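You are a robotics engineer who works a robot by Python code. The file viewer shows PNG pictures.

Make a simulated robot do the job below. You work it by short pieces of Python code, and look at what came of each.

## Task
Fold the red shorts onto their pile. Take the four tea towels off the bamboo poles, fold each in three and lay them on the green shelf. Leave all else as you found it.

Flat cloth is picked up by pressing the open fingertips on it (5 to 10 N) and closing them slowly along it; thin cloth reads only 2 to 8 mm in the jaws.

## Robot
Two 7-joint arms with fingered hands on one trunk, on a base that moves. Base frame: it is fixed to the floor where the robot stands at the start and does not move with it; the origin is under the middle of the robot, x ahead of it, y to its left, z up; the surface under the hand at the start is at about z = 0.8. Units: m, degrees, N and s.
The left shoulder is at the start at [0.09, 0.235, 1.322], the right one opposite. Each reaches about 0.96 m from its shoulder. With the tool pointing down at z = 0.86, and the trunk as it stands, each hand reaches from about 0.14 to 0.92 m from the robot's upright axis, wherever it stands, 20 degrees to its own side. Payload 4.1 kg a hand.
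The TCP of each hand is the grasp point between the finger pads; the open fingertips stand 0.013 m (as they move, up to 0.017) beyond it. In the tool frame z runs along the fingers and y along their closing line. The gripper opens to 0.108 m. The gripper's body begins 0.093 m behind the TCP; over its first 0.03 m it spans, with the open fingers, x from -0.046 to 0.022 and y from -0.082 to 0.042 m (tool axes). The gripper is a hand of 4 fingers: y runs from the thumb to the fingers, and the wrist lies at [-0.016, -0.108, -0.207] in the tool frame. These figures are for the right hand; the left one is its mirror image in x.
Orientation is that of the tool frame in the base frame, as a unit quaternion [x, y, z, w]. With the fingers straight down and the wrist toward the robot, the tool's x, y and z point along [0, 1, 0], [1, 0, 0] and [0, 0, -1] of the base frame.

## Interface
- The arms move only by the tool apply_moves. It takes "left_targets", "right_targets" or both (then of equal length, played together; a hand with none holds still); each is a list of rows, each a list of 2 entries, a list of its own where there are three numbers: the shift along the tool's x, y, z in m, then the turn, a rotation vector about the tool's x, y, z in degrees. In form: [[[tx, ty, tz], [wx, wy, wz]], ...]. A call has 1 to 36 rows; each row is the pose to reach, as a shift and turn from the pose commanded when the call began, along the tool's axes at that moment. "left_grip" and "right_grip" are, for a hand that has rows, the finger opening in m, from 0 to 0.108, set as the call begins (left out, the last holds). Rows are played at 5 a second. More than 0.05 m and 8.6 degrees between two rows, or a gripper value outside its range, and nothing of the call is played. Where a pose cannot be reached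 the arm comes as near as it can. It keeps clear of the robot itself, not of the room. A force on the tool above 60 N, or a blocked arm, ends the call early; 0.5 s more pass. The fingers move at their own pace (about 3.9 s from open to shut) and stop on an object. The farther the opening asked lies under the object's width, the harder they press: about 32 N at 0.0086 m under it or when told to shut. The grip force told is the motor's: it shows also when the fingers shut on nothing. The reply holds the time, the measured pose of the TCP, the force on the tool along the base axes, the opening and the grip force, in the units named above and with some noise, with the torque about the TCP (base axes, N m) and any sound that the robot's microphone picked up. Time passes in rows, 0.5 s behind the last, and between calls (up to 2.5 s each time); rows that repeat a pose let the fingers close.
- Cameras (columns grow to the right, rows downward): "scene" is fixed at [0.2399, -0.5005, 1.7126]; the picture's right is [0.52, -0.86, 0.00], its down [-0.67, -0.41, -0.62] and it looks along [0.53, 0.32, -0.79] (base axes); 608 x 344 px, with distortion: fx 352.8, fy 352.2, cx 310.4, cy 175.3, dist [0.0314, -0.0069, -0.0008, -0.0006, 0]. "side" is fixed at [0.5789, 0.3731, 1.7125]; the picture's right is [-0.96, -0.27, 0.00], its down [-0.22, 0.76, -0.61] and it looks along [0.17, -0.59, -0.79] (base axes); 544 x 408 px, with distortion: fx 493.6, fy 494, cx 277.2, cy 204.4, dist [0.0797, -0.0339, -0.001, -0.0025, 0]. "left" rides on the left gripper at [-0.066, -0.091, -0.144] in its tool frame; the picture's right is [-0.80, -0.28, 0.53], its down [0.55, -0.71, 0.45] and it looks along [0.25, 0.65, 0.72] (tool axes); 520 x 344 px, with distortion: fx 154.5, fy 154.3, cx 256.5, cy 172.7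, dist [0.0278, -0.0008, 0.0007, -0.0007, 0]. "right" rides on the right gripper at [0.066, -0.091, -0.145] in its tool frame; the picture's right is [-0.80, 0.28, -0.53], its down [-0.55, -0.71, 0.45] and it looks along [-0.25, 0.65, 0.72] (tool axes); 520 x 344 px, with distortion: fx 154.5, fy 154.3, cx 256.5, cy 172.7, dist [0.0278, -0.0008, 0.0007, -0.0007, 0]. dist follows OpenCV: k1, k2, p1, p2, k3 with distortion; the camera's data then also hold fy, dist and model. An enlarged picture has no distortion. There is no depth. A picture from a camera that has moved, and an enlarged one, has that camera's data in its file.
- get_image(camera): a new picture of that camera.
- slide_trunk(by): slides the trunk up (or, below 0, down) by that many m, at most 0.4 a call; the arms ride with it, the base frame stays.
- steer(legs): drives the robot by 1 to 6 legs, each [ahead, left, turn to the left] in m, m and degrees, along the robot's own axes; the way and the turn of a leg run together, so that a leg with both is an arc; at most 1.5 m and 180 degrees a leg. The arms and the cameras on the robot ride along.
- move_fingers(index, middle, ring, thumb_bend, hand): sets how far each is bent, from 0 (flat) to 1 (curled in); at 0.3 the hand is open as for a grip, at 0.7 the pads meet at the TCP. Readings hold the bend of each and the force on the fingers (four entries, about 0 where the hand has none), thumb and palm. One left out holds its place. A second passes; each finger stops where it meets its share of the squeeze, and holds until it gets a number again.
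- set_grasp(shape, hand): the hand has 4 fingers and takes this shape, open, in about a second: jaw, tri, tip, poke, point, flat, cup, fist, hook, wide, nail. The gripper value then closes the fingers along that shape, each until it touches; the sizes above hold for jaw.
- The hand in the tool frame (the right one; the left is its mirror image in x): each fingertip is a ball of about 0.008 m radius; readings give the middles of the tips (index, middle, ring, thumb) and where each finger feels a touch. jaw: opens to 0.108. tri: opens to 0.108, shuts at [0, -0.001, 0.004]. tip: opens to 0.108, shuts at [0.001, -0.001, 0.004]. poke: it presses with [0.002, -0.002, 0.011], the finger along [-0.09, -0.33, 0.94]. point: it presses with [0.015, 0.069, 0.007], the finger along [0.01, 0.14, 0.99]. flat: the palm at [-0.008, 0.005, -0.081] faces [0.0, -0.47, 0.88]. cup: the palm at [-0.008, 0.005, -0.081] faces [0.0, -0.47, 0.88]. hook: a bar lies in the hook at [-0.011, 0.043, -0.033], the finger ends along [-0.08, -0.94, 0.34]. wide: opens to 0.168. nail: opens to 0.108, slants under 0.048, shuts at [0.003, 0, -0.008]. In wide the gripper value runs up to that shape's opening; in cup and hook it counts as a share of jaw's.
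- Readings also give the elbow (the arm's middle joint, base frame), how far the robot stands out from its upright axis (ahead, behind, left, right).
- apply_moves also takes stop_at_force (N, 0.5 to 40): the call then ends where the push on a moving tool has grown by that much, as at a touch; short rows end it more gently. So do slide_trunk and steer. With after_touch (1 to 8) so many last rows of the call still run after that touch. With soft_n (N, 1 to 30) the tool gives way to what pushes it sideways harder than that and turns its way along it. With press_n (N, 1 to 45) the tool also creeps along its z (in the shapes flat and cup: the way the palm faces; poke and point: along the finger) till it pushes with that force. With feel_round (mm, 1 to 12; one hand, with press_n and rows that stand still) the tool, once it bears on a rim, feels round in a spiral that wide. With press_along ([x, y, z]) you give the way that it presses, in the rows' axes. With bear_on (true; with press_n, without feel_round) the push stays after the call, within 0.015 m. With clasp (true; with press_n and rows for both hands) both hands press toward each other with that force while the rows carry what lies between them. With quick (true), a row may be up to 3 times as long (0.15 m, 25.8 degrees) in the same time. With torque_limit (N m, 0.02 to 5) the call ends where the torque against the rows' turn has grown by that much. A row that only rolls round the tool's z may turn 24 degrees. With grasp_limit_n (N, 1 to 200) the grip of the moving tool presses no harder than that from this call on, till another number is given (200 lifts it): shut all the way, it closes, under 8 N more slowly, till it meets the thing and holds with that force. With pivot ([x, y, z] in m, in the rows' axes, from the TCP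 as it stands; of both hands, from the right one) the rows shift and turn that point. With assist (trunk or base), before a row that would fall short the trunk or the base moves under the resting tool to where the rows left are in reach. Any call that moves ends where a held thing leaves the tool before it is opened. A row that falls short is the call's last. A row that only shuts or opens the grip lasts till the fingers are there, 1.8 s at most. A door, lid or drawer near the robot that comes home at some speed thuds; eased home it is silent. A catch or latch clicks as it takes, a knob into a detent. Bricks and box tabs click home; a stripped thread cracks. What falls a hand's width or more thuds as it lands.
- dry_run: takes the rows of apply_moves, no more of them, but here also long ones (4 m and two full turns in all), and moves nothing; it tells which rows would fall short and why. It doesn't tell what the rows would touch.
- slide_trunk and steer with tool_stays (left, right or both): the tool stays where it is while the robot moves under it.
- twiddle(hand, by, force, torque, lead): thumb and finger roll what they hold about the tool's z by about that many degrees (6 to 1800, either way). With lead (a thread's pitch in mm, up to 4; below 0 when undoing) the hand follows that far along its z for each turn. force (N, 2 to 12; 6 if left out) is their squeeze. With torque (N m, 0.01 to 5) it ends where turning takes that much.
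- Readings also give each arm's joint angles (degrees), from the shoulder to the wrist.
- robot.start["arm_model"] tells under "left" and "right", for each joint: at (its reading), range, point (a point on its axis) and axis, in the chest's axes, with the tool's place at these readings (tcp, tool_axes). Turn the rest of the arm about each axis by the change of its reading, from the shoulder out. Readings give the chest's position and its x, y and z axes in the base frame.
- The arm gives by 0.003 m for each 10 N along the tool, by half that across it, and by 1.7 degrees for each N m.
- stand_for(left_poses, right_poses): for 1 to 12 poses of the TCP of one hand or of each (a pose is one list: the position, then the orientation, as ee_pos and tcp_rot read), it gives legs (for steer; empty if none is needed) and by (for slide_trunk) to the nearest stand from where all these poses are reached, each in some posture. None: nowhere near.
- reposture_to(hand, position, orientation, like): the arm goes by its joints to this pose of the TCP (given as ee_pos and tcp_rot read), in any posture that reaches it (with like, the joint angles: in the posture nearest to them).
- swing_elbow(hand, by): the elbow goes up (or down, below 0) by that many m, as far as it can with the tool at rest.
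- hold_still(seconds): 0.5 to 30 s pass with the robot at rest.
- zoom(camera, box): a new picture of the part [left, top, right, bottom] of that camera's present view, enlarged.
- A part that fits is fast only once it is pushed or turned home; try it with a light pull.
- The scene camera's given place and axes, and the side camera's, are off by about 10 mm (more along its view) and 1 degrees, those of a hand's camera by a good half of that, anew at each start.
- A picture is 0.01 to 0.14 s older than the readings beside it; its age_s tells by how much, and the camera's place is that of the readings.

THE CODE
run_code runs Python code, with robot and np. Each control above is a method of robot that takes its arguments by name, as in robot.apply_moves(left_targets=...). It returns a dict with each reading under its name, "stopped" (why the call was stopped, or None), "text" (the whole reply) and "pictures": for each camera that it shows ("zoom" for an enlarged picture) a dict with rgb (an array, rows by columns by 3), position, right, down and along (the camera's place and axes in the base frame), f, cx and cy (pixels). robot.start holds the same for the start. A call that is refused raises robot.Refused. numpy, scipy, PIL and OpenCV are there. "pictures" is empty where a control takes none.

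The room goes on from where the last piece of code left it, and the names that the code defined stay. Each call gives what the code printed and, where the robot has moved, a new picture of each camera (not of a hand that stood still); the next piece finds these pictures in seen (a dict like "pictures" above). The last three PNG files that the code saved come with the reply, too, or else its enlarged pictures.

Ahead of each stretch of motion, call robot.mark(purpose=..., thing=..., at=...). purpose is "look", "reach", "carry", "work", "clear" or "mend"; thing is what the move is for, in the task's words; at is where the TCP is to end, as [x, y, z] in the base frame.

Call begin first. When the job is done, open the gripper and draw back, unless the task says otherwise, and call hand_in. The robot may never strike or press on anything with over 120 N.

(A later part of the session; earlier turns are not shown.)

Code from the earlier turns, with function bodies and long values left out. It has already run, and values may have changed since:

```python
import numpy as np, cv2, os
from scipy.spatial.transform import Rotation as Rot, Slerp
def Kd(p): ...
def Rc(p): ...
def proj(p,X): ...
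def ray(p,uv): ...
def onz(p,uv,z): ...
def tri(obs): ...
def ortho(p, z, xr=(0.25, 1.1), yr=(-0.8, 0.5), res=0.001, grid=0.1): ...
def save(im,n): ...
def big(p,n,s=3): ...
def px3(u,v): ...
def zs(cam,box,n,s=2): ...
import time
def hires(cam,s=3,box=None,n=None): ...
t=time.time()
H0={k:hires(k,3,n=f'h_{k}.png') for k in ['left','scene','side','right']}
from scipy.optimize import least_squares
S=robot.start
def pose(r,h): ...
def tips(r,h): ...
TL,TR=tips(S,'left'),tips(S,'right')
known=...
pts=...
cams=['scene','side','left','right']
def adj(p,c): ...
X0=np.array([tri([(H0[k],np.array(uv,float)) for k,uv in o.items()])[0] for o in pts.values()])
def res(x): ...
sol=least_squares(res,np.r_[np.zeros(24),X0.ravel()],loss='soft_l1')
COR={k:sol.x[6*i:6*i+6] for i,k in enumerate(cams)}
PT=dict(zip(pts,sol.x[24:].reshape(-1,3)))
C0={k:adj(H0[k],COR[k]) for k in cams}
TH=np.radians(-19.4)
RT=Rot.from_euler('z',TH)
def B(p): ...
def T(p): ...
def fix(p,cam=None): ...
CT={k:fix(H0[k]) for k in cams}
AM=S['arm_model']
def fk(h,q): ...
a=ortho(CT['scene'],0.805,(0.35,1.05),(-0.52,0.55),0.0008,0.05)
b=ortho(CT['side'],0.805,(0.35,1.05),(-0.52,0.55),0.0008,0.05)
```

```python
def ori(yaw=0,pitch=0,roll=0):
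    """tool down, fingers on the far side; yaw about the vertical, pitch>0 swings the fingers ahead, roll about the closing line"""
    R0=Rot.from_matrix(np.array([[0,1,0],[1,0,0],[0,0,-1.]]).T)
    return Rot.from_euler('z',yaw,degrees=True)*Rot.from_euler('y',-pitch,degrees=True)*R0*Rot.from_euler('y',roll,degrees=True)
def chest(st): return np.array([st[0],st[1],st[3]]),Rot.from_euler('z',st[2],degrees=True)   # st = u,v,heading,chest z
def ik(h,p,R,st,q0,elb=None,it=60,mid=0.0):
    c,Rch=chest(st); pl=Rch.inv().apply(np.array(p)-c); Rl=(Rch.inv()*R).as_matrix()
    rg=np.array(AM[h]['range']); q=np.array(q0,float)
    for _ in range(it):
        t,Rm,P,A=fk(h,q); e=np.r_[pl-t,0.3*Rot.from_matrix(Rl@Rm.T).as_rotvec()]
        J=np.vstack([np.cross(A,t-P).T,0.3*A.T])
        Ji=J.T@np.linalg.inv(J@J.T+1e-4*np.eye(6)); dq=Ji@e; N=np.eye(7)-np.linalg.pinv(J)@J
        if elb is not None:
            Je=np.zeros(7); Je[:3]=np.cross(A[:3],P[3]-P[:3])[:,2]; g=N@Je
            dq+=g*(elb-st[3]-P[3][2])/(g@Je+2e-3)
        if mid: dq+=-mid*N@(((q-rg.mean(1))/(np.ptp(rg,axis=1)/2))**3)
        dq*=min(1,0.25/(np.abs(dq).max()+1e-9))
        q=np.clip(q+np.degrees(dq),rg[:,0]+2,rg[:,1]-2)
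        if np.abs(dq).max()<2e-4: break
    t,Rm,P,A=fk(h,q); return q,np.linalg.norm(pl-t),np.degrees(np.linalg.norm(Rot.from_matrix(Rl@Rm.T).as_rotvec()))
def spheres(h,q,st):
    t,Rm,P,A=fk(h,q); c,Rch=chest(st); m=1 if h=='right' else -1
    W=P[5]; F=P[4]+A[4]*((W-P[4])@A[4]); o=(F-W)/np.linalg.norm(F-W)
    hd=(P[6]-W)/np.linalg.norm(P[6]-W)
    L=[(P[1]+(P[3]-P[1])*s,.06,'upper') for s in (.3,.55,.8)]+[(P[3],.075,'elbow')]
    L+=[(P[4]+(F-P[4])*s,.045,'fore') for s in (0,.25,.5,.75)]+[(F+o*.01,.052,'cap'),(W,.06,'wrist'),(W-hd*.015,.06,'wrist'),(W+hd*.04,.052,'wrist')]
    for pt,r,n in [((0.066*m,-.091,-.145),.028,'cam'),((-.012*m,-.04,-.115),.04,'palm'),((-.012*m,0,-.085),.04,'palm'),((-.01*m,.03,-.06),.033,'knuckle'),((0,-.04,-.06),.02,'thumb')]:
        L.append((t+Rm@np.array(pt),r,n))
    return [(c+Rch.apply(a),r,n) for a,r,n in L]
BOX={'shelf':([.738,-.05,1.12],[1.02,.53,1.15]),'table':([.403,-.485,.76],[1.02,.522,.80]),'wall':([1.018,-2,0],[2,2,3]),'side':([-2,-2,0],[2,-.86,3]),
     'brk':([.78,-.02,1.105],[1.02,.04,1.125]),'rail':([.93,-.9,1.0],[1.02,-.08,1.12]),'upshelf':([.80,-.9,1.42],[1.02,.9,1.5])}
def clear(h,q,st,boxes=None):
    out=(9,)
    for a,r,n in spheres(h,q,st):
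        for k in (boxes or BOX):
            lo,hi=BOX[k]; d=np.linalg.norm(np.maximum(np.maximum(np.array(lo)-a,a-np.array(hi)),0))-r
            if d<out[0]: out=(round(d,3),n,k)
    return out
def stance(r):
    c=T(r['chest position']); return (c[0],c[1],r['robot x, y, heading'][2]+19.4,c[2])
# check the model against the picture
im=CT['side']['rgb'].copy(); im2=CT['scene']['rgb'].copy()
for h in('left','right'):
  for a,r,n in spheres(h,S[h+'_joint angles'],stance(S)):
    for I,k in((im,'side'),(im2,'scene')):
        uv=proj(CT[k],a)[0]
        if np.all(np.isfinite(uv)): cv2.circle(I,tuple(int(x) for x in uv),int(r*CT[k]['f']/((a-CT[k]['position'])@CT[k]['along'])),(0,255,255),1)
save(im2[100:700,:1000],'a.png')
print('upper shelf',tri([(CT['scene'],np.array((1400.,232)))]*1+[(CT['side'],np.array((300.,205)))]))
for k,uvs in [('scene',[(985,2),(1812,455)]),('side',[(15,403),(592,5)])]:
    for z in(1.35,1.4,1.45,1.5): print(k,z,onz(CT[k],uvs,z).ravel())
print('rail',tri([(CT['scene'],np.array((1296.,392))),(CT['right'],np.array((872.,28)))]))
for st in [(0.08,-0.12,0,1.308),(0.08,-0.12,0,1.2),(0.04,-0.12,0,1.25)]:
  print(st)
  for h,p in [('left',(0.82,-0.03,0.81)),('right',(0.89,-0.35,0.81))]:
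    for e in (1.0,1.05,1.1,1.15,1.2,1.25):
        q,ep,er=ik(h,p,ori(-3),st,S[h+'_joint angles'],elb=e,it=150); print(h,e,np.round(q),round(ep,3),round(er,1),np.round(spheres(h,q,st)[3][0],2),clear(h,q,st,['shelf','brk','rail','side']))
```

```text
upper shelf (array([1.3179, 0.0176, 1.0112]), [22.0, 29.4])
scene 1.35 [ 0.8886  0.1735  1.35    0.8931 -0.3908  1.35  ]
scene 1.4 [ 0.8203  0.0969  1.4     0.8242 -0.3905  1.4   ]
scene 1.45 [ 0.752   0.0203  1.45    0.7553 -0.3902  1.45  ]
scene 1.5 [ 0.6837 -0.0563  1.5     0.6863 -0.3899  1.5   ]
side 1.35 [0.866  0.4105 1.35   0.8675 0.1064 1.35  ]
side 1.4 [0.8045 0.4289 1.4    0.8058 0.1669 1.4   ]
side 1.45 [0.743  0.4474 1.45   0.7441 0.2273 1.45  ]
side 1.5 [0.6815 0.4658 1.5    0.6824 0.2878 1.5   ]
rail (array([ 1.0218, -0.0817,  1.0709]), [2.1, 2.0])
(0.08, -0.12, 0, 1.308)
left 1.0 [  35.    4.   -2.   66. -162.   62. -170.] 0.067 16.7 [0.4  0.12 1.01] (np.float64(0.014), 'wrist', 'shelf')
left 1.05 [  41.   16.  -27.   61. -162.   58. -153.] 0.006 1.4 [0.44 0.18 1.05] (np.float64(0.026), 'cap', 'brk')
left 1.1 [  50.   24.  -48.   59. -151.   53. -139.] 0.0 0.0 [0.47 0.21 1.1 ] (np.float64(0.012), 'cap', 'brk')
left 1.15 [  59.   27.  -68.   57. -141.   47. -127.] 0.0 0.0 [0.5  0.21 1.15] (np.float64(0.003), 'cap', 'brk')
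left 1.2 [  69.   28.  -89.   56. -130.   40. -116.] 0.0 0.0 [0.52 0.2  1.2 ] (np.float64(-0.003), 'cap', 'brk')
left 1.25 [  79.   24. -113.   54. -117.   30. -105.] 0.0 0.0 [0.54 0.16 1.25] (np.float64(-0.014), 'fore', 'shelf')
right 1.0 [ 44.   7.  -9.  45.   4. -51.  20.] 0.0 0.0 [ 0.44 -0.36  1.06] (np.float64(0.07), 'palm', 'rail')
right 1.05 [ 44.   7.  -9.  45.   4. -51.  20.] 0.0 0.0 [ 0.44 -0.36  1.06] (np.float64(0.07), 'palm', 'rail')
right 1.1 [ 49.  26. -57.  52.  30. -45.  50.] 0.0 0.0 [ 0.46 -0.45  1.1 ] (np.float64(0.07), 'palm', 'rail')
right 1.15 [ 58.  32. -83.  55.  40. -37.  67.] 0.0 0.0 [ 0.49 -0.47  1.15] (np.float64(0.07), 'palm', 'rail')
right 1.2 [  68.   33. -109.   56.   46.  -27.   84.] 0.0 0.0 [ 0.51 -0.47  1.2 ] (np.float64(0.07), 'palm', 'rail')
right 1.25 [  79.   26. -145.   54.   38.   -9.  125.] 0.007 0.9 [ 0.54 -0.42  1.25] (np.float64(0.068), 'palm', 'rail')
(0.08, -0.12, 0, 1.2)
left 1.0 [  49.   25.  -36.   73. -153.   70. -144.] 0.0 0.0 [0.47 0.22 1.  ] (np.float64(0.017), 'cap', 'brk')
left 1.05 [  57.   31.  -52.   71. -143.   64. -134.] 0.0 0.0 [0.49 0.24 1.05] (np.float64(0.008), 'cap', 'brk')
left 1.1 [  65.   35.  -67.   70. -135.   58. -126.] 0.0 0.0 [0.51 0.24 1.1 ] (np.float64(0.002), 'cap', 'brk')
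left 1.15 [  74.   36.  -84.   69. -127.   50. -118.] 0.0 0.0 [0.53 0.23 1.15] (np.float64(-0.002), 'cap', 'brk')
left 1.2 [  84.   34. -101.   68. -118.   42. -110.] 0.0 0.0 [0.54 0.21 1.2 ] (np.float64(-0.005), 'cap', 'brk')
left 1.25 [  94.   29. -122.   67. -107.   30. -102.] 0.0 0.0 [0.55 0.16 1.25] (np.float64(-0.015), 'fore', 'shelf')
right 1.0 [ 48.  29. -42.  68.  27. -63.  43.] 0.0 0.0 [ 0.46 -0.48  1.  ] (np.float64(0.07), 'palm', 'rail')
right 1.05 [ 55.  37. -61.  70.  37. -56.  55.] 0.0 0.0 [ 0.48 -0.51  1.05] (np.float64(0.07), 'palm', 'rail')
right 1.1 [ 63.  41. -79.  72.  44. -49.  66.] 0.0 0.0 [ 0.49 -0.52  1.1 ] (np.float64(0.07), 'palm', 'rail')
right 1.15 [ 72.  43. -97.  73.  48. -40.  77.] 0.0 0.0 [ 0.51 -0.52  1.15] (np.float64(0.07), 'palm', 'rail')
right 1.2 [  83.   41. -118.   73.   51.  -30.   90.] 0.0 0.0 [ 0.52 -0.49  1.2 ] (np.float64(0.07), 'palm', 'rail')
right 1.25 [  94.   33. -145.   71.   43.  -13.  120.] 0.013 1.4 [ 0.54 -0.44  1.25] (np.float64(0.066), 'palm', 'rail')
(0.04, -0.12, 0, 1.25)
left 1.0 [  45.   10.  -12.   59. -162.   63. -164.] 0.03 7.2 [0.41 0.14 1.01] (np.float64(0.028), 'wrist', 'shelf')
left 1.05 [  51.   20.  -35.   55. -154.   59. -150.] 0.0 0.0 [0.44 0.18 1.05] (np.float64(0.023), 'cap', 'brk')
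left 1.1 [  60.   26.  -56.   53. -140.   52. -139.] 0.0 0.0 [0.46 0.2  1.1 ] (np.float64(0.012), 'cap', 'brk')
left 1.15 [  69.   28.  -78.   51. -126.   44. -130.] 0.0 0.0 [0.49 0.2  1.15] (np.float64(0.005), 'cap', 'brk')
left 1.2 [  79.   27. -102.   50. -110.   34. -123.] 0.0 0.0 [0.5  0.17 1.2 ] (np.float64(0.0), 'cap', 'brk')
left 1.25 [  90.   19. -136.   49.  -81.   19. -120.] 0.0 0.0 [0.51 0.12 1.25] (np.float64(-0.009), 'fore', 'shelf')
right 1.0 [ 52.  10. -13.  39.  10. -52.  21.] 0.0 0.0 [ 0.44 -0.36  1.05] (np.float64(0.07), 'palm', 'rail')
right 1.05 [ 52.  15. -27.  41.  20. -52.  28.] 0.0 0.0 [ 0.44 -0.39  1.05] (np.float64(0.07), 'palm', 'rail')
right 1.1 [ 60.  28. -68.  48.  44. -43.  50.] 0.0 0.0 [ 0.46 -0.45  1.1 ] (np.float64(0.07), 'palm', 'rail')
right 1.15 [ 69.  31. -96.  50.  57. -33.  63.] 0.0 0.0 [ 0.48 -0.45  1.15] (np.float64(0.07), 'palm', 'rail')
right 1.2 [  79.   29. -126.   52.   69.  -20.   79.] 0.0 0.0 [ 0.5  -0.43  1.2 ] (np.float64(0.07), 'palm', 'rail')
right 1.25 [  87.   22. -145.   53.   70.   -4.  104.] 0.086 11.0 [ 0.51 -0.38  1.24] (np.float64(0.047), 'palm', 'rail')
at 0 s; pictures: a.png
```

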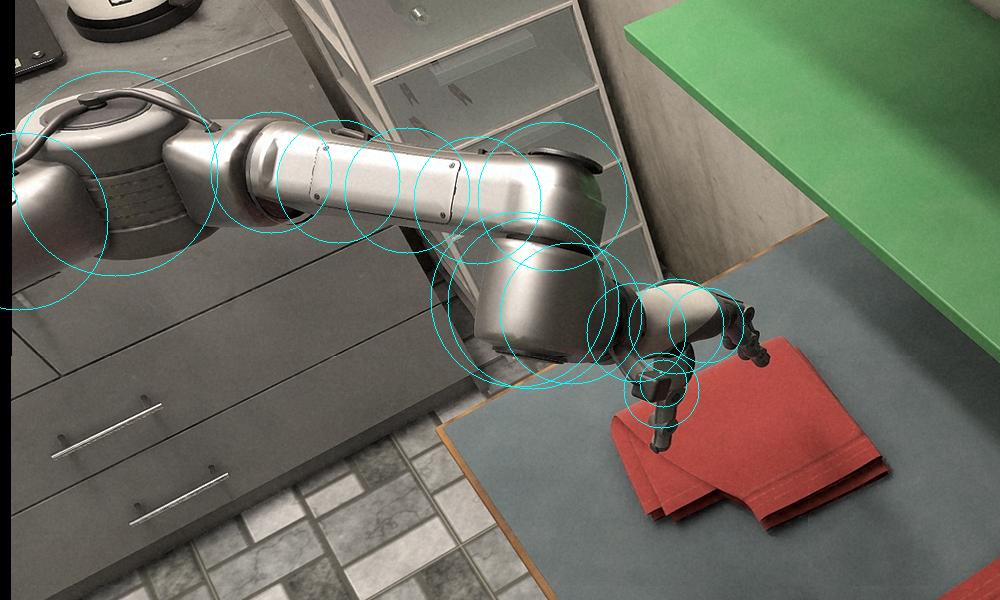

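```python
for st in [(0.08,-0.12,0,1.308),(0.08,-0.12,0,1.24)]:
  print(st)
  for h,p in [('left',(0.82,-0.03,0.81)),('left',(0.80,-0.03,0.87)),('left',(0.70,-0.03,0.94))]:
    for e in (1.05,1.1,1.15,1.2):
        q,ep,er=ik(h,p,ori(-3),st,[55,30,-70,55,35,-40,60],elb=e,it=150); print(h,p,e,np.round(q),round(ep,3),round(er,1),np.round(spheres(h,q,st)[3][0],2),clear(h,q,st,['shelf','brk','rail','side']))
st=stance(S); print(st, T(S['left_ee_pos']),T(S['right_ee_pos']),T(S['right_elbow']))
for p in [(0.60,0.2,0.985),(0.55,0.1,0.97)]:
  for e in (1.1,1.15,1.2):
    q,ep,er=ik('left',p,ori(15),st,[55,30,-70,55,35,-40,60],elb=e,it=150); print(np.round(q),round(ep,3),round(er,1))
    q0=np.array(S['left_joint angles'])
    for s in np.linspace(0,1,9):
        qq=q0+(q-q0)*s; c,Rch=chest(st); print('   ',np.round(c+Rch.apply(fk('left',qq)[0]),3),clear('left',qq,st))
```

```text
(0.08, -0.12, 0, 1.308)
left (0.82, -0.03, 0.81) 1.05 [ 42.  18. -53.  68.  15. -58.  55.] 0.0 0.0 [0.43 0.18 1.05] (np.float64(0.037), 'wrist', 'shelf')
left (0.82, -0.03, 0.81) 1.1 [ 51.  25. -73.  70.  23. -53.  71.] 0.0 0.0 [0.47 0.21 1.1 ] (np.float64(0.037), 'wrist', 'shelf')
left (0.82, -0.03, 0.81) 1.15 [ 60.  29. -90.  72.  29. -47.  84.] 0.0 0.0 [0.5  0.22 1.15] (np.float64(0.037), 'wrist', 'shelf')
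left (0.82, -0.03, 0.81) 1.2 [  69.   29. -108.   72.   32.  -40.   98.] 0.0 0.0 [0.52 0.21 1.2 ] (np.float64(0.037), 'wrist', 'shelf')
left (0.8, -0.03, 0.87) 1.05 [ 41.  21. -49.  82.  15. -69.  54.] 0.0 0.0 [0.43 0.2  1.05] (np.float64(0.002), 'wrist', 'shelf')
left (0.8, -0.03, 0.87) 1.1 [ 49.  29. -65.  84.  23. -65.  67.] 0.0 0.0 [0.46 0.24 1.1 ] (np.float64(0.002), 'wrist', 'shelf')
left (0.8, -0.03, 0.87) 1.15 [ 57.  33. -79.  85.  28. -59.  78.] 0.0 0.0 [0.48 0.25 1.15] (np.float64(0.002), 'wrist', 'shelf')
left (0.8, -0.03, 0.87) 1.2 [ 66.  35. -93.  86.  31. -53.  89.] 0.0 0.0 [0.51 0.25 1.2 ] (np.float64(0.002), 'wrist', 'shelf')
left (0.7, -0.03, 0.94) 1.05 [ 37.  29. -51. 110.  15. -88.  62.] 0.0 0.0 [0.4  0.26 1.05] (np.float64(0.061), 'palm', 'shelf')
left (0.7, -0.03, 0.94) 1.1 [ 44.  36. -62. 111.  21. -83.  73.] 0.0 0.0 [0.43 0.29 1.1 ] (np.float64(0.061), 'palm', 'shelf')
left (0.7, -0.03, 0.94) 1.15 [ 52.  41. -73. 112.  24. -78.  82.] 0.0 0.0 [0.46 0.3  1.15] (np.float64(0.061), 'palm', 'shelf')
left (0.7, -0.03, 0.94) 1.2 [ 61.  44. -84. 113.  27. -73.  91.] 0.0 0.0 [0.48 0.31 1.2 ] (np.float64(0.061), 'palm', 'shelf')
(0.08, -0.12, 0, 1.24)
left (0.82, -0.03, 0.81) 1.05 [ 52.  29. -67.  80.  26. -62.  67.] 0.0 0.0 [0.47 0.23 1.05] (np.float64(0.037), 'wrist', 'shelf')
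left (0.82, -0.03, 0.81) 1.1 [ 61.  33. -82.  81.  31. -57.  78.] 0.0 0.0 [0.5  0.24 1.1 ] (np.float64(0.037), 'wrist', 'shelf')
left (0.82, -0.03, 0.81) 1.15 [ 69.  34. -97.  82.  35. -50.  89.] 0.0 0.0 [0.52 0.24 1.15] (np.float64(0.037), 'wrist', 'shelf')
left (0.82, -0.03, 0.81) 1.2 [  79.   34. -112.   83.   37.  -42.  101.] 0.0 0.0 [0.53 0.22 1.2 ] (np.float64(0.037), 'wrist', 'shelf')
left (0.8, -0.03, 0.87) 1.05 [ 51.  31. -59.  91.  26. -73.  64.] 0.0 0.0 [0.47 0.25 1.05] (np.float64(0.002), 'wrist', 'shelf')
left (0.8, -0.03, 0.87) 1.1 [ 58.  36. -72.  92.  31. -68.  74.] 0.0 0.0 [0.49 0.26 1.1 ] (np.float64(0.002), 'wrist', 'shelf')
left (0.8, -0.03, 0.87) 1.15 [ 67.  39. -85.  93.  35. -62.  83.] 0.0 0.0 [0.5  0.27 1.15] (np.float64(0.002), 'wrist', 'shelf')
left (0.8, -0.03, 0.87) 1.2 [ 75.  40. -98.  94.  38. -55.  92.] 0.0 0.0 [0.52 0.26 1.2 ] (np.float64(0.002), 'wrist', 'shelf')
left (0.7, -0.03, 0.94) 1.05 [ 47.  36. -56. 117.  26. -92.  70.] 0.0 0.0 [0.45 0.28 1.05] (np.float64(0.061), 'palm', 'shelf')
left (0.7, -0.03, 0.94) 1.1 [ 55.  42. -65. 118.  30. -86.  79.] 0.0 0.0 [0.47 0.3  1.1 ] (np.float64(0.061), 'palm', 'shelf')
left (0.7, -0.03, 0.94) 1.15 [ 62.  46. -76. 118.  33. -81.  87.] 0.0 0.0 [0.48 0.31 1.15] (np.float64(0.061), 'palm', 'shelf')
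left (0.7, -0.03, 0.94) 1.2 [ 71.  48. -86. 119.  36. -75.  94.] 0.0 0.0 [0.49 0.31 1.2 ] (np.float64(0.061), 'palm', 'shelf')
(np.float64(0.004508971195704902), np.float64(-0.0010626282305225597), 19.4, np.float64(1.3081999999999998)) [0.6045 0.2088 0.9855] [ 0.5481 -0.3925  0.984 ] [ 0.1897 -0.581   1.37  ]
[ 51.  23. -60. 105.  21. -92.  71.] 0.0 0.0
    [0.602 0.209 0.99 ] (np.float64(0.099), 'knuckle', 'shelf')
    [0.564 0.061 1.021] (np.float64(0.132), 'knuckle', 'shelf')
    [ 0.542 -0.031  1.122] (np.float64(0.152), 'knuckle', 'shelf')
    [ 0.564 -0.042  1.234] (np.float64(0.162), 'knuckle', 'shelf')
    [0.621 0.011 1.295] (np.float64(0.162), 'knuckle', 'shelf')
    [0.68  0.088 1.276] (np.float64(0.139), 'knuckle', 'shelf')
    [0.704 0.153 1.191] (np.float64(0.08), 'knuckle', 'shelf')
    [0.676 0.188 1.08 ] (np.float64(0.03), 'knuckle', 'shelf')
    [0.6   0.2   0.985] (np.float64(0.101), 'knuckle', 'shelf')
[ 58.  28. -70. 107.  28. -87.  81.] 0.0 0.0
    [0.602 0.209 0.99 ] (np.float64(0.099), 'knuckle', 'shelf')
    [0.561 0.068 1.019] (np.float64(0.136), 'knuckle', 'shelf')
    [ 0.538 -0.022  1.112] (np.float64(0.159), 'knuckle', 'shelf')
    [ 0.558 -0.04   1.215] (np.float64(0.17), 'knuckle', 'shelf')
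    [0.614 0.001 1.272] (np.float64(0.162), 'cam', 'shelf')
    [0.672 0.068 1.255] (np.float64(0.135), 'knuckle', 'shelf')
    [0.697 0.129 1.177] (np.float64(0.076), 'knuckle', 'shelf')
    [0.672 0.173 1.075] (np.float64(0.032), 'knuckle', 'shelf')
    [0.6   0.2   0.985] (np.float64(0.101), 'knuckle', 'shelf')
[ 66.  32. -79. 108.  32. -82.  89.] 0.0 0.0
    [0.602 0.209 0.99 ] (np.float64(0.099), 'knuckle', 'shelf')
    [0.559 0.074 1.016] (np.float64(0.139), 'knuckle', 'shelf')
    [ 0.533 -0.015  1.102] (np.float64(0.167), 'knuckle', 'shelf')
    [ 0.551 -0.039  1.196] (np.float64(0.175), 'cam', 'shelf')
    [ 0.604 -0.01   1.248] (np.float64(0.165), 'cam', 'shelf')
    [0.661 0.047 1.233] (np.float64(0.136), 'thumb', 'shelf')
    [0.687 0.106 1.164] (np.float64(0.076), 'knuckle', 'shelf')
    [0.666 0.157 1.07 ] (np.float64(0.036), 'knuckle', 'shelf')
    [0.6   0.2   0.985] (np.float64(0.101), 'knuckle', 'shelf')
[ 54.  16. -72. 109.  19. -99.  86.] 0.0 0.0
    [0.602 0.209 0.99 ] (np.float64(0.099), 'knuckle', 'shelf')
    [0.556 0.048 1.016] (np.float64(0.141), 'knuckle', 'shelf')
    [ 0.522 -0.054  1.112] (np.float64(0.173), 'knuckle', 'shelf')
    [ 0.534 -0.079  1.218] (np.float64(0.189), 'cam', 'shelf')
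    [ 0.586 -0.045  1.272] (np.float64(0.181), 'cam', 'shelf')
    [0.64  0.008 1.247] (np.float64(0.157), 'thumb', 'shelf')
    [0.66  0.053 1.162] (np.float64(0.098), 'knuckle', 'shelf')
    [0.628 0.081 1.057] (np.float64(0.076), 'knuckle', 'shelf')
    [0.55 0.1  0.97] (np.float64(0.152), 'knuckle', 'shelf')
[ 62.  20. -80. 111.  26. -95.  95.] 0.0 0.0
    [0.602 0.209 0.99 ] (np.float64(0.099), 'knuckle', 'shelf')
    [0.554 0.053 1.016] (np.float64(0.143), 'knuckle', 'shelf')
    [ 0.518 -0.049  1.107] (np.float64(0.178), 'cap', 'shelf')
    [ 0.528 -0.079  1.206] (np.float64(0.188), 'cam', 'shelf')
    [ 0.578 -0.056  1.255] (np.float64(0.185), 'cam', 'shelf')
    [ 0.63  -0.012  1.231] (np.float64(0.159), 'thumb', 'shelf')
    [0.65  0.03  1.152] (np.float64(0.102), 'knuckle', 'shelf')
    [0.622 0.065 1.053] (np.float64(0.08), 'knuckle', 'shelf')
    [0.55 0.1  0.97] (np.float64(0.152), 'knuckle', 'shelf')
[ 70.  22. -87. 112.  31. -89. 104.] 0.0 0.0
    [0.602 0.209 0.99 ] (np.float64(0.099), 'knuckle', 'shelf')
    [0.552 0.056 1.015] (np.float64(0.145), 'knuckle', 'shelf')
    [ 0.514 -0.045  1.101] (np.float64(0.179), 'cap', 'shelf')
    [ 0.521 -0.081  1.193] (np.float64(0.187), 'cam', 'shelf')
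    [ 0.567 -0.068  1.237] (np.float64(0.19), 'cam', 'shelf')
    [ 0.616 -0.033  1.215] (np.float64(0.164), 'thumb', 'shelf')
    [0.637 0.007 1.142] (np.float64(0.109), 'knuckle', 'shelf')
    [0.614 0.05  1.05 ] (np.float64(0.085), 'knuckle', 'shelf')
    [0.55 0.1  0.97] (np.float64(0.152), 'knuckle', 'shelf')
at 0 s; pictures: none, as the robot has not moved
```

```python
print('bracket',onz(CT['left'],[(266,374)],1.112), onz(CT['scene'],[(1212,378)],1.02))
for cam,uv in [('scene',(1218,382)),('right',(797,26))]: print(cam,ray(CT[cam],[uv]))
print(tri([(CT['scene'],np.array((1217.,381))),(CT['right'],np.array((797.,26)))]))
v=ray(CT['left'],[(530,278),(266,376),(176,416),(208,431)]); o=CT['left']['position']
print(o+v[0]*(1.01-o[0])/v[0,0], o+v[1]*(0.47-o[1])/v[1,1], o+v[2]*(0.527-o[1])/v[2,1], o+v[3]*(0.527-o[1])/v[3,1])
for st in [(0.08,-0.15,0,1.308),(0.08,-0.15,0,1.24)]:
  print(st)
  for yaw,roll in [(-3,0),(-3,20),(-3,-20),(15,0),(15,20),(15,-20)]:
    for e in (1.1,1.2):
        out=[]
        for p in [(0.82,-0.035,0.84),(0.77,-0.035,0.88)]:
            q,ep,er=ik('left',p,ori(yaw,0,roll),st,S['left_joint angles'],elb=e,it=150); out+=[np.round(q),round(ep,3),clear('left',q,st,['shelf','brk'])]
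        print(yaw,roll,e,np.round(spheres('left',q,st)[9][0],2),*out)
```

```text
bracket [[ -6.8455 -11.753    1.112 ]] [[1.0281 0.0025 1.02  ]]
scene [[ 0.6274  0.3759 -0.682 ]]
right [[ 0.8466  0.5128 -0.1428]]
(array([ 1.0218, -0.0081,  1.0279]), [0.8, 0.8])
[1.01   0.4792 1.0265] [0.7566 0.47   1.1284] [0.7396 0.527  1.1464] [0.7386 0.527  1.1324]
(0.08, -0.15, 0, 1.308)
-3 0 1.1 [ 0.66 -0.01  1.09] [  48.   27.  -44.   65. -151.   57. -142.] 0.0 (np.float64(-0.011), 'cap', 'brk') [  45.   32.  -43.   83. -151.   68. -136.] 0.0 (np.float64(-0.021), 'cap', 'shelf')
-3 0 1.2 [ 0.66 -0.01  1.09] [  66.   33.  -80.   62. -132.   45. -121.] 0.0 (np.float64(-0.028), 'cap', 'brk') [  62.   40.  -72.   81. -139.   57. -117.] 0.0 (np.float64(-0.032), 'cap', 'shelf')
-3 20 1.1 [ 0.66 -0.09  1.08] [  52.   20.  -47.   63. -162.   72. -142.] 0.023 (np.float64(-0.019), 'cap', 'shelf') [  49.   26.  -48.   81. -162.   83. -139.] 0.017 (np.float64(-0.015), 'cap', 'shelf')
-3 20 1.2 [ 0.66 -0.08  1.08] [  69.   25.  -83.   59. -143.   62. -122.] 0.0 (np.float64(-0.019), 'cap', 'shelf') [  66.   31.  -75.   78. -148.   75. -120.] 0.0 (np.float64(-0.022), 'cap', 'shelf')
-3 -20 1.1 [0.67 0.06 1.07] [  45.   32.  -46.   60. -124.   39. -150.] 0.0 (np.float64(0.025), 'wrist', 'shelf') [  41.   38.  -43.   79. -132.   48. -139.] 0.0 (np.float64(-0.001), 'cap', 'shelf')
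-3 -20 1.2 [0.67 0.06 1.07] [  64.   38.  -88.   58. -103.   20. -134.] 0.0 (np.float64(0.012), 'fore', 'shelf') [  59.   46.  -74.   78. -124.   33. -119.] 0.0 (np.float64(-0.021), 'cap', 'shelf')
15 0 1.1 [ 0.66 -0.05  1.09] [  49.   24.  -44.   65. -161.   69. -122.] 0.0 (np.float64(-0.017), 'cap', 'shelf') [  47.   29.  -45.   83. -160.   79. -117.] 0.0 (np.float64(-0.018), 'cap', 'shelf')
15 0 1.2 [ 0.66 -0.05  1.09] [  67.   29.  -81.   61. -138.   57. -101.] 0.0 (np.float64(-0.031), 'cap', 'brk') [  64.   36.  -73.   80. -143.   70.  -98.] 0.0 (np.float64(-0.03), 'cap', 'shelf')
15 20 1.1 [ 0.67 -0.12  1.09] [  55.   14.  -44.   55. -162.   82. -130.] 0.051 (np.float64(-0.017), 'cap', 'shelf') [  52.   21.  -48.   74. -162.   94. -126.] 0.034 (np.float64(-0.02), 'cap', 'shelf')
15 20 1.2 [ 0.68 -0.12  1.08] [  71.   18.  -83.   48. -140.   71. -112.] 0.0 (np.float64(-0.025), 'fore', 'shelf') [  68.   26.  -76.   70. -146.   85. -108.] 0.0 (np.float64(-0.007), 'cap', 'shelf')
15 -20 1.1 [0.64 0.02 1.07] [  46.   32.  -47.   69. -148.   49. -114.] 0.0 (np.float64(0.011), 'cap', 'shelf') [  42.   37.  -45.   86. -150.   59. -108.] 0.0 (np.float64(0.001), 'cap', 'shelf')
15 -20 1.2 [0.64 0.02 1.07] [  64.   37.  -83.   67. -137.   37.  -90.] 0.0 (np.float64(-0.004), 'cap', 'brk') [  60.   44.  -74.   85. -143.   49.  -87.] 0.0 (np.float64(-0.012), 'cap', 'shelf')
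(0.08, -0.15, 0, 1.24)
-3 0 1.1 [ 0.66 -0.01  1.09] [  58.   35.  -56.   71. -140.   60. -133.] 0.0 (np.float64(-0.019), 'cap', 'brk') [  55.   39.  -52.   87. -142.   71. -129.] 0.0 (np.float64(-0.026), 'cap', 'shelf')
-3 0 1.2 [ 0.66 -0.01  1.09] [  75.   38.  -89.   69. -124.   46. -117.] 0.0 (np.float64(-0.031), 'cap', 'brk') [  72.   44.  -79.   86. -131.   58. -113.] 0.0 (np.float64(-0.033), 'cap', 'shelf')
-3 20 1.1 [ 0.66 -0.08  1.08] [  61.   27.  -58.   70. -155.   76. -136.] 0.0 (np.float64(-0.02), 'cap', 'shelf') [  59.   32.  -55.   86. -155.   87. -133.] 0.0 (np.float64(-0.019), 'cap', 'shelf')
-3 20 1.2 [ 0.66 -0.08  1.08] [  79.   29.  -91.   66. -133.   64. -119.] 0.0 (np.float64(-0.023), 'fore', 'shelf') [  76.   35.  -81.   83. -139.   76. -117.] 0.0 (np.float64(-0.021), 'cap', 'shelf')
-3 -20 1.1 [0.67 0.06 1.07] [  55.   41.  -59.   68. -118.   40. -138.] 0.0 (np.float64(0.025), 'wrist', 'shelf') [  51.   46.  -52.   85. -126.   50. -129.] 0.0 (np.float64(-0.011), 'cap', 'shelf')
-3 -20 1.2 [0.67 0.06 1.07] [  74.   43.  -96.   67. -102.   22. -125.] 0.0 (np.float64(0.005), 'fore', 'shelf') [  69.   51.  -82.   84. -119.   34. -114.] 0.0 (np.float64(-0.025), 'cap', 'shelf')
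15 0 1.1 [ 0.66 -0.05  1.09] [  59.   31.  -56.   71. -148.   72. -114.] 0.0 (np.float64(-0.023), 'cap', 'brk') [  57.   36.  -53.   87. -149.   83. -111.] 0.0 (np.float64(-0.023), 'cap', 'shelf')
15 0 1.2 [ 0.66 -0.05  1.09] [  77.   34.  -89.   68. -129.   59.  -98.] 0.0 (np.float64(-0.033), 'cap', 'brk') [  74.   40.  -80.   85. -134.   71.  -95.] 0.0 (np.float64(-0.031), 'cap', 'shelf')
15 20 1.1 [ 0.68 -0.12  1.08] [  63.   21.  -55.   61. -159.   87. -124.] 0.0 (np.float64(-0.011), 'cap', 'shelf') [  61.   26.  -54.   79. -158.   98. -122.] 0.0 (np.float64(-0.018), 'cap', 'shelf')
15 20 1.2 [ 0.68 -0.12  1.08] [  81.   23.  -93.   56. -128.   72. -108.] 0.0 (np.float64(-0.026), 'fore', 'shelf') [  78.   30.  -82.   75. -135.   86. -105.] 0.0 (np.float64(-0.007), 'fore', 'shelf')
15 -20 1.1 [0.64 0.02 1.07] [  55.   40.  -58.   76. -140.   52. -105.] 0.0 (np.float64(0.005), 'cap', 'shelf') [  52.   44.  -53.   91. -142.   62. -101.] 0.0 (np.float64(-0.005), 'cap', 'shelf')
15 -20 1.2 [0.64 0.02 1.07] [  74.   42.  -91.   75. -131.   39.  -85.] 0.0 (np.float64(-0.007), 'cap', 'brk') [  70.   49.  -81.   91. -136.   51.  -83.] 0.0 (np.float64(-0.013), 'cap', 'shelf')
at 0 s; pictures: none, as the robot has not moved
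```

```python
from scipy.interpolate import PchipInterpolator
BOX['shelf']=([.738,-.05,1.131],[1.02,.53,1.15]); BOX['brk']=([.755,-.018,1.124],[1.02,.002,1.131]); BOX['rail']=([.94,-.9,1.05],[1.02,-.06,1.09])
last=dict(S)
def upd(r,show=True):
    last.update({k:v for k,v in r.items() if k!='pictures'})
    if show: rep(r)
    return r
def cur(h):
    p,R=pose(last,h); return T(p),RT.inv()*R
def rep(r):
    print('t',r.get('clock'),'stopped:',r.get('stopped'),'| stance',np.round(stance(last),3))
    for h in('left','right'):
        if h+'_ee_pos' in r:
            p,R=cur(h); print(' ',h,p,'z',np.round(R.apply([0,0,1]),2),'y',np.round(R.apply([0,1,0]),2),'F',np.round(T(last[h+'_force']),1),'w',last[h+'_gripper_width'],'g',last[h+'_grasp_force'],'ff',last[h+'_finger forces'],'q',np.round(last[h+'_joint angles']))
    extra=[l for l in r['text'].split('\n') if not any(l.startswith(k) for k in list(r.keys()))]
    if extra: print('  ',extra)
def torows(h,poses,base=None):
    p0,R0=base or cur(h)
    return [[[float(x) for x in R0.inv().apply(np.array(p)-p0)],[float(x) for x in (R0.inv()*R).as_rotvec(degrees=True)]] for p,R in poses]
def curve(way):
    """dense smooth curve through waypoints [(p,R)]; returns arrays and cost per step"""
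    P=np.array([w[0] for w in way],float); Rs=Rot.concatenate([w[1] for w in way])
    d=np.maximum(np.linalg.norm(np.diff(P,axis=0),axis=1),np.degrees((Rs[:-1].inv()*Rs[1:]).magnitude())*0.05/8.6)+1e-4
    return P,Rs,d
def plan(ways,step=0.04,ease=True,n=None):
    """ways: {hand:[(p,R),...]} with equally many waypoints, the first being the start; returns poses per row"""
    C={h:curve(w) for h,w in ways.items()}
    d=np.max([c[2] for c in C.values()],axis=0); s=np.r_[0,np.cumsum(d)]
    fs={h:(PchipInterpolator(s,c[0]),Slerp(s,c[1])) for h,c in C.items()}
    ss=np.linspace(0,s[-1],400)
    cost=np.max([np.maximum(np.linalg.norm(np.diff(f(ss),axis=0),axis=1),np.degrees((g(ss)[:-1].inv()*g(ss)[1:]).magnitude())*0.05/8.6) for f,g in fs.values()],axis=0)+1e-9
    cc=np.r_[0,np.cumsum(cost)]; L=cc[-1]
    if n is None: n=max(1,int(np.ceil(L/step+(1.25 if ease and L>step else 0))))
    w=np.ones(n)
    if ease and n>=4: w[0]=.6; w[-1]=.4; w[-2]=.75
    t=np.clip(np.interp(np.cumsum(w)/w.sum()*L,cc,ss),0,s[-1])
    return {h:[(f(x),g(x)) for x in t] for h,(f,g) in fs.items()}
def play(pl,show=True,base={},**kw):
    a={h+'_targets':torows(h,ps,base.get(h)) for h,ps in pl.items()}
    return upd(robot.apply_moves(**a,**kw),show)
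def mk(step=0.04,n=None,ease=True,**ways): return plan({h:[cur(h)]+list(w) for h,w in ways.items()},step,ease,n)
def check(pl,st=None,q0={},boxes=None,verbose=False):
    st=st or stance(last); out={}
    for h,ps in pl.items():
        q=np.array(q0.get(h,last[h+'_joint angles'])); worst=(9,); we=0
        for i,(p,R) in enumerate(ps):
            q,ep,er=ik(h,p,R,st,q,it=25); c=clear(h,q,st,boxes)+(i,); we=max(we,ep)
            if verbose: print(h,i,np.round(p,3),np.round(q),round(ep,3),c)
            if c[0]<worst[0]: worst=c
        print(h,len(ps),'rows; least room',worst,'err',round(we,3),'end q',np.round(q)); out[h]=q
    return out
def dry(pl):
    r=robot.dry_run(**{h+'_targets':torows(h,ps) for h,ps in pl.items()}); print(r['text'] if isinstance(r,dict) else r)
def mark(purpose,thing,at): robot.mark(purpose=purpose,thing=thing,at=[float(x) for x in B(at)])
def look(cam,box=None):
    if box is None: p=robot.get_image(camera=cam)['pictures'][cam]
    else: p=robot.zoom(camera=cam,box=[int(x) for x in box])['pictures']['zoom']
    return fix(p,cam)
tp=np.array([0.52,0.10,0.96]); tR=ori(-3)   # in the robot's own frame, which is the base frame now
q,ep,er=ik('left',T(tp),RT.inv()*tR,stance(last),[55,30,-70,100,30,-80,70],elb=1.17,it=150); print(q,ep)
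robot.mark(purpose='reach',thing='red shorts',at=list(map(float,tp)))
try:
    upd(robot.reposture_to(hand='left',position=list(map(float,tp)),orientation=list(map(float,tR.as_quat())),like=list(map(float,q))))
except robot.Refused as e: print('refused',e)
```

```text
[ 52.5328  47.8948 -80.7824 132.2734  20.2346 -87.8483  94.4031] 4.083597206646668e-09
t 4.7 stopped: None | stance [ 0.004 -0.001 19.4    1.307]
  left [0.4571 0.2666 0.96  ] z [ 0.  0. -1.] y [0.96 0.28 0.  ] F [ 0.9  1.6 -0.6] w 0.1077 g 0.1 ff [0.0, 0.0, 0.1, 0.1, 0.0, 0.0] q [ 51.  48. -79. 133.  20. -89.  94.]
  right [ 0.5481 -0.3924  0.9842] z [-0.  0. -1.] y [0.94 0.33 0.  ] F [-0.2 -0.4  0.8] w 0.1077 g 0.1 ff [0.1, 0.0, 0.0, 0.0, 0.0, 0.1] q [-65.  93.  22. 126.  33. -22.  59.]
at 5 s; pictures: scene, left, side
```

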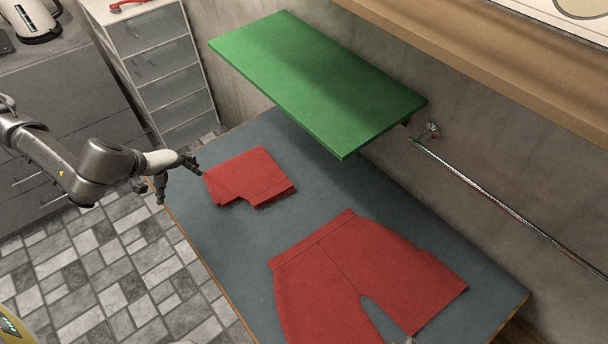

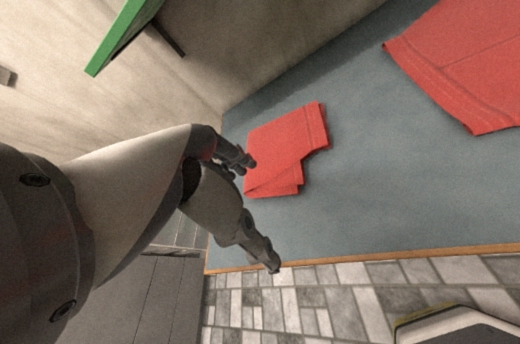

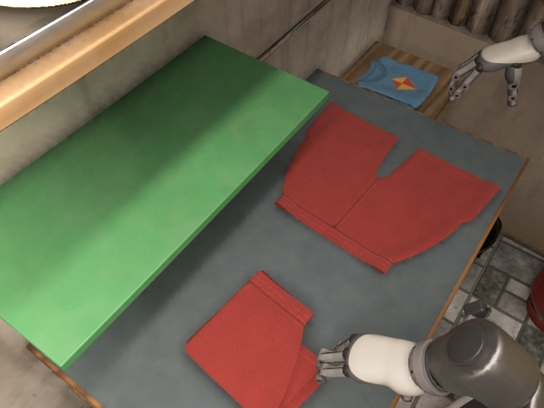

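```python
pile0=look('scene',[190,130,310,220])
pl=mk(right=[(T([0.60,-0.25,0.95]),RT.inv()*ori(-3))],step=0.045)
check(pl); dry(pl)
mark('reach','red shorts',[0.68,-0.36,0.95])
play(pl,right_grip=0.05)
upd(robot.steer(legs=[[0.055,-0.12,-19.4]]))
```

```text
right 10 rows; least room (np.float64(0.089), 'palm', 'shelf', 9) err 0.0 end q [ 31.  53. -49. 121.  24. -78.  68.]
every row is in reach
right fingertips at the last pose, as now bent (base frame): [[0.66, -0.243, 0.947], [0.66, -0.262, 0.947], [0.659, -0.28, 0.951], [0.537, -0.253, 0.949]]
t 6.1 stopped: stopped in row 5 (right hand): the arm was blocked; the commanded pose is now the measured one | stance [ 0.003  0.003 19.3    1.309]
  left [0.4562 0.2676 0.9601] z [ 0. -0. -1.] y [0.96 0.28 0.  ] F [ 0.1  2.4 -0.1] w 0.1077 g 0.1 ff [0.0, 0.0, 0.0, 0.0, 0.1, 0.0] q [ 51.  48. -80. 133.  20. -89.  94.]
  right [ 0.5781 -0.2901  0.9758] z [ 0.   -0.02 -1.  ] y [ 0.95  0.31 -0.  ] F [-1.  -0.4  0.7] w 0.0428 g 17.6 ff [0.0, 0.0, 0.0, 0.1, 0.0, 0.0] q [-18.  92. -18. 132.  27. -41.  68.]
t 8.3 stopped: stopped in leg 1: the robot was blocked (the scanner: something stands in an arm's way); the commanded pose is now the measured one | stance [ 0.003  0.003 19.3    1.309]
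  left [0.4572 0.2676 0.9601] z [ 0. -0. -1.] y [0.96 0.28 0.  ] F [ 0.2  1.1 -0.6] w 0.1077 g 0.0 ff [0.0, 0.0, 0.0, 0.1, 0.1, 0.0] q [ 51.  48. -80. 133.  20. -89.  94.]
  right [ 0.5781 -0.2904  0.9757] z [ 0.   -0.01 -1.  ] y [ 0.95  0.31 -0.  ] F [-0.7 -0.1  0.6] w 0.0484 g 0.1 ff [0.0, 0.1, 0.1, 0.0, 0.0, 0.0] q [-18.  92. -18. 132.  27. -41.  69.]
at 8 s; pictures: scene, right, side, 078_zoom.png
```

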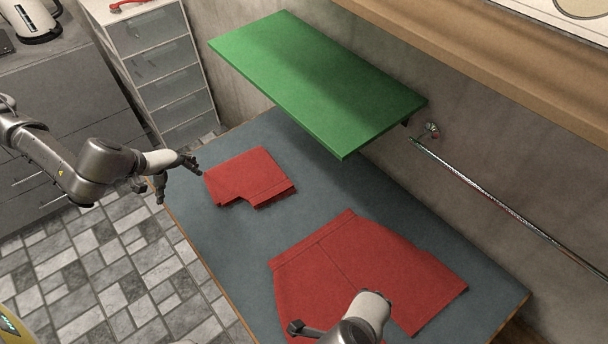

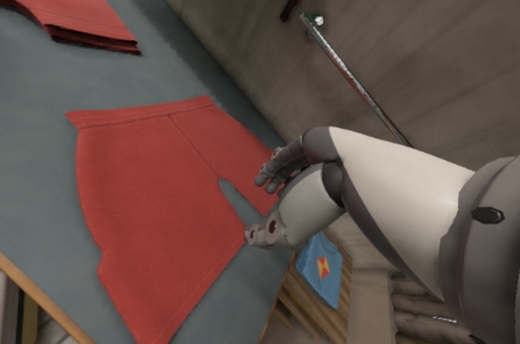

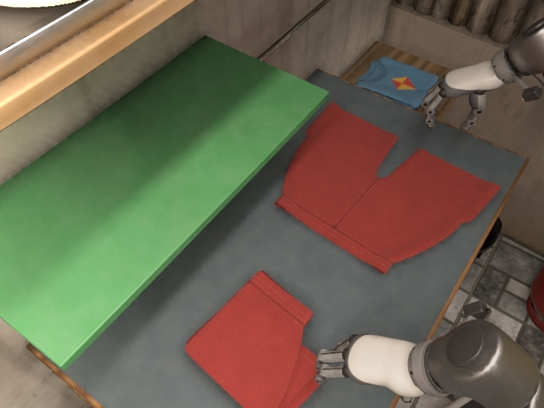

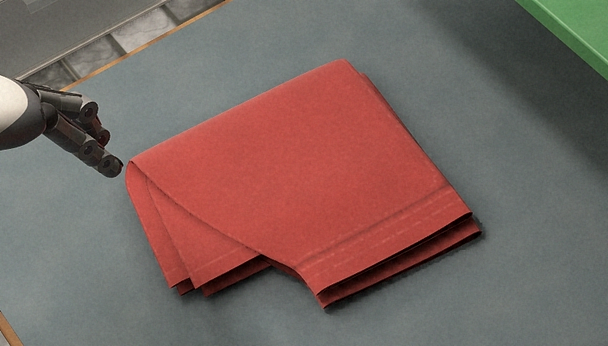

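```python
print(last['text'])
st=stance(last)
for a,r,n in spheres('right',last['right_joint angles'],st): print(n,a,r)
print('start'); 
for a,r,n in spheres('right',S['right_joint angles'],stance(S))[:9]: print(n,a,r)
hr=fix(hires('right',3,n='a.png'))
hs=look('side',[364,0,544,135]); big(hs,'b.png',2)
```

```text
clock: 8.3
left_ee_pos: [0.5201, 0.1005, 0.9601]
left_tcp_rot: [0.727, 0.687, 0.0, 0.001]
left_force: [0.6, 1.0, -0.6]
left_torque: [0.09, 0.03, -0.1]
left_gripper_width: 0.1077
left_grasp_force: 0.0
left_shape: jaw
left_bend: [0.3, 0.3, 0.3, 0.3]
left_finger forces: [0.0, 0.0, 0.0, 0.1, 0.1, 0.0]
left_fingertips: [[-0.0087, 0.0603, 0.0035], [0.0099, 0.0619, 0.0038], [0.0281, 0.062, 0.0001], [0.0065, -0.0612, 0.0014]]
left_joint angles: [51.4, 47.6, -79.5, 132.8, 19.5, -88.8, 93.5]
left_elbow: [0.361, 0.458, 1.164]
right_ee_pos: [0.4488, -0.4659, 0.9757]
right_tcp_rot: [0.714, 0.7, -0.006, 0.004]
right_force: [-0.7, 0.1, 0.6]
right_torque: [-0.03, 0.0, -0.04]
right_gripper_width: 0.0484
right_grasp_force: 0.1
right_shape: jaw
right_bend: [0.51, 0.52, 0.51, 0.53]
right_finger forces: [0.0, 0.1, 0.1, 0.0, 0.0, 0.0]
right_fingertips: [[0.0099, 0.0336, 0.0044], [-0.0095, 0.0315, 0.0035], [-0.0273, 0.0331, 0.0001], [-0.0032, -0.0327, 0.0024]]
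right_joint angles: [-18.3, 92.3, -18.0, 131.7, 27.0, -40.8, 68.6]
right_elbow: [0.057, -0.623, 1.312]
the right forearm leant on something, up to 16 N
trunk travel left (down, up): [-0.816, 0.124]
robot x, y, heading: [0.0029, -0.0044, -0.1]
stands out: [0.6, 0.29, 0.53, 0.69]
chest position: [0.0039, 0.0014, 1.3089]
chest axes: [[1.0, -0.0017, -0.003], [0.0017, 1.0, -0.0014], [0.003, 0.0014, 1.0]]
stops so far: 2
stopped in leg 1: the robot was blocked (the scanner: something stands in an arm's way); the commanded pose is now the measured one
upper [ 0.1739 -0.3102  1.3117] 0.06
upper [ 0.2043 -0.4013  1.3123] 0.06
upper [ 0.2348 -0.4924  1.313 ] 0.06
elbow [ 0.2592 -0.5653  1.3135] 0.075
fore [ 0.3269 -0.5025  1.2533] 0.045
fore [ 0.3509 -0.459   1.2271] 0.045
fore [ 0.3749 -0.4156  1.2009] 0.045
fore [ 0.3989 -0.3721  1.1746] 0.045
cap [ 0.4147 -0.3276  1.1427] 0.052
wrist [ 0.476  -0.3356  1.1856] 0.06
wrist [ 0.4674 -0.3383  1.1975] 0.06
wrist [ 0.4992 -0.3284  1.1538] 0.052
cam [ 0.4672 -0.253   1.1225] 0.028
palm [ 0.5404 -0.3114  1.094 ] 0.04
palm [ 0.5786 -0.2993  1.0642] 0.04
knuckle [ 0.6068 -0.2883  1.0393] 0.033
thumb [ 0.5372 -0.3007  1.0388] 0.02
start
upper [ 0.145  -0.3181  1.3359] 0.06
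upper [ 0.161  -0.412   1.3485] 0.06
upper [ 0.1769 -0.5059  1.361 ] 0.06
elbow [ 0.1897 -0.581   1.3711] 0.075
fore [ 0.2668 -0.5488  1.299 ] 0.045
fore [ 0.2987 -0.5182  1.2645] 0.045
fore [ 0.3306 -0.4876  1.2299] 0.045
fore [ 0.3625 -0.4569  1.1954] 0.045
cap [ 0.3862 -0.4237  1.1556] 0.052
at 8 s; pictures: a.png, b.png
```

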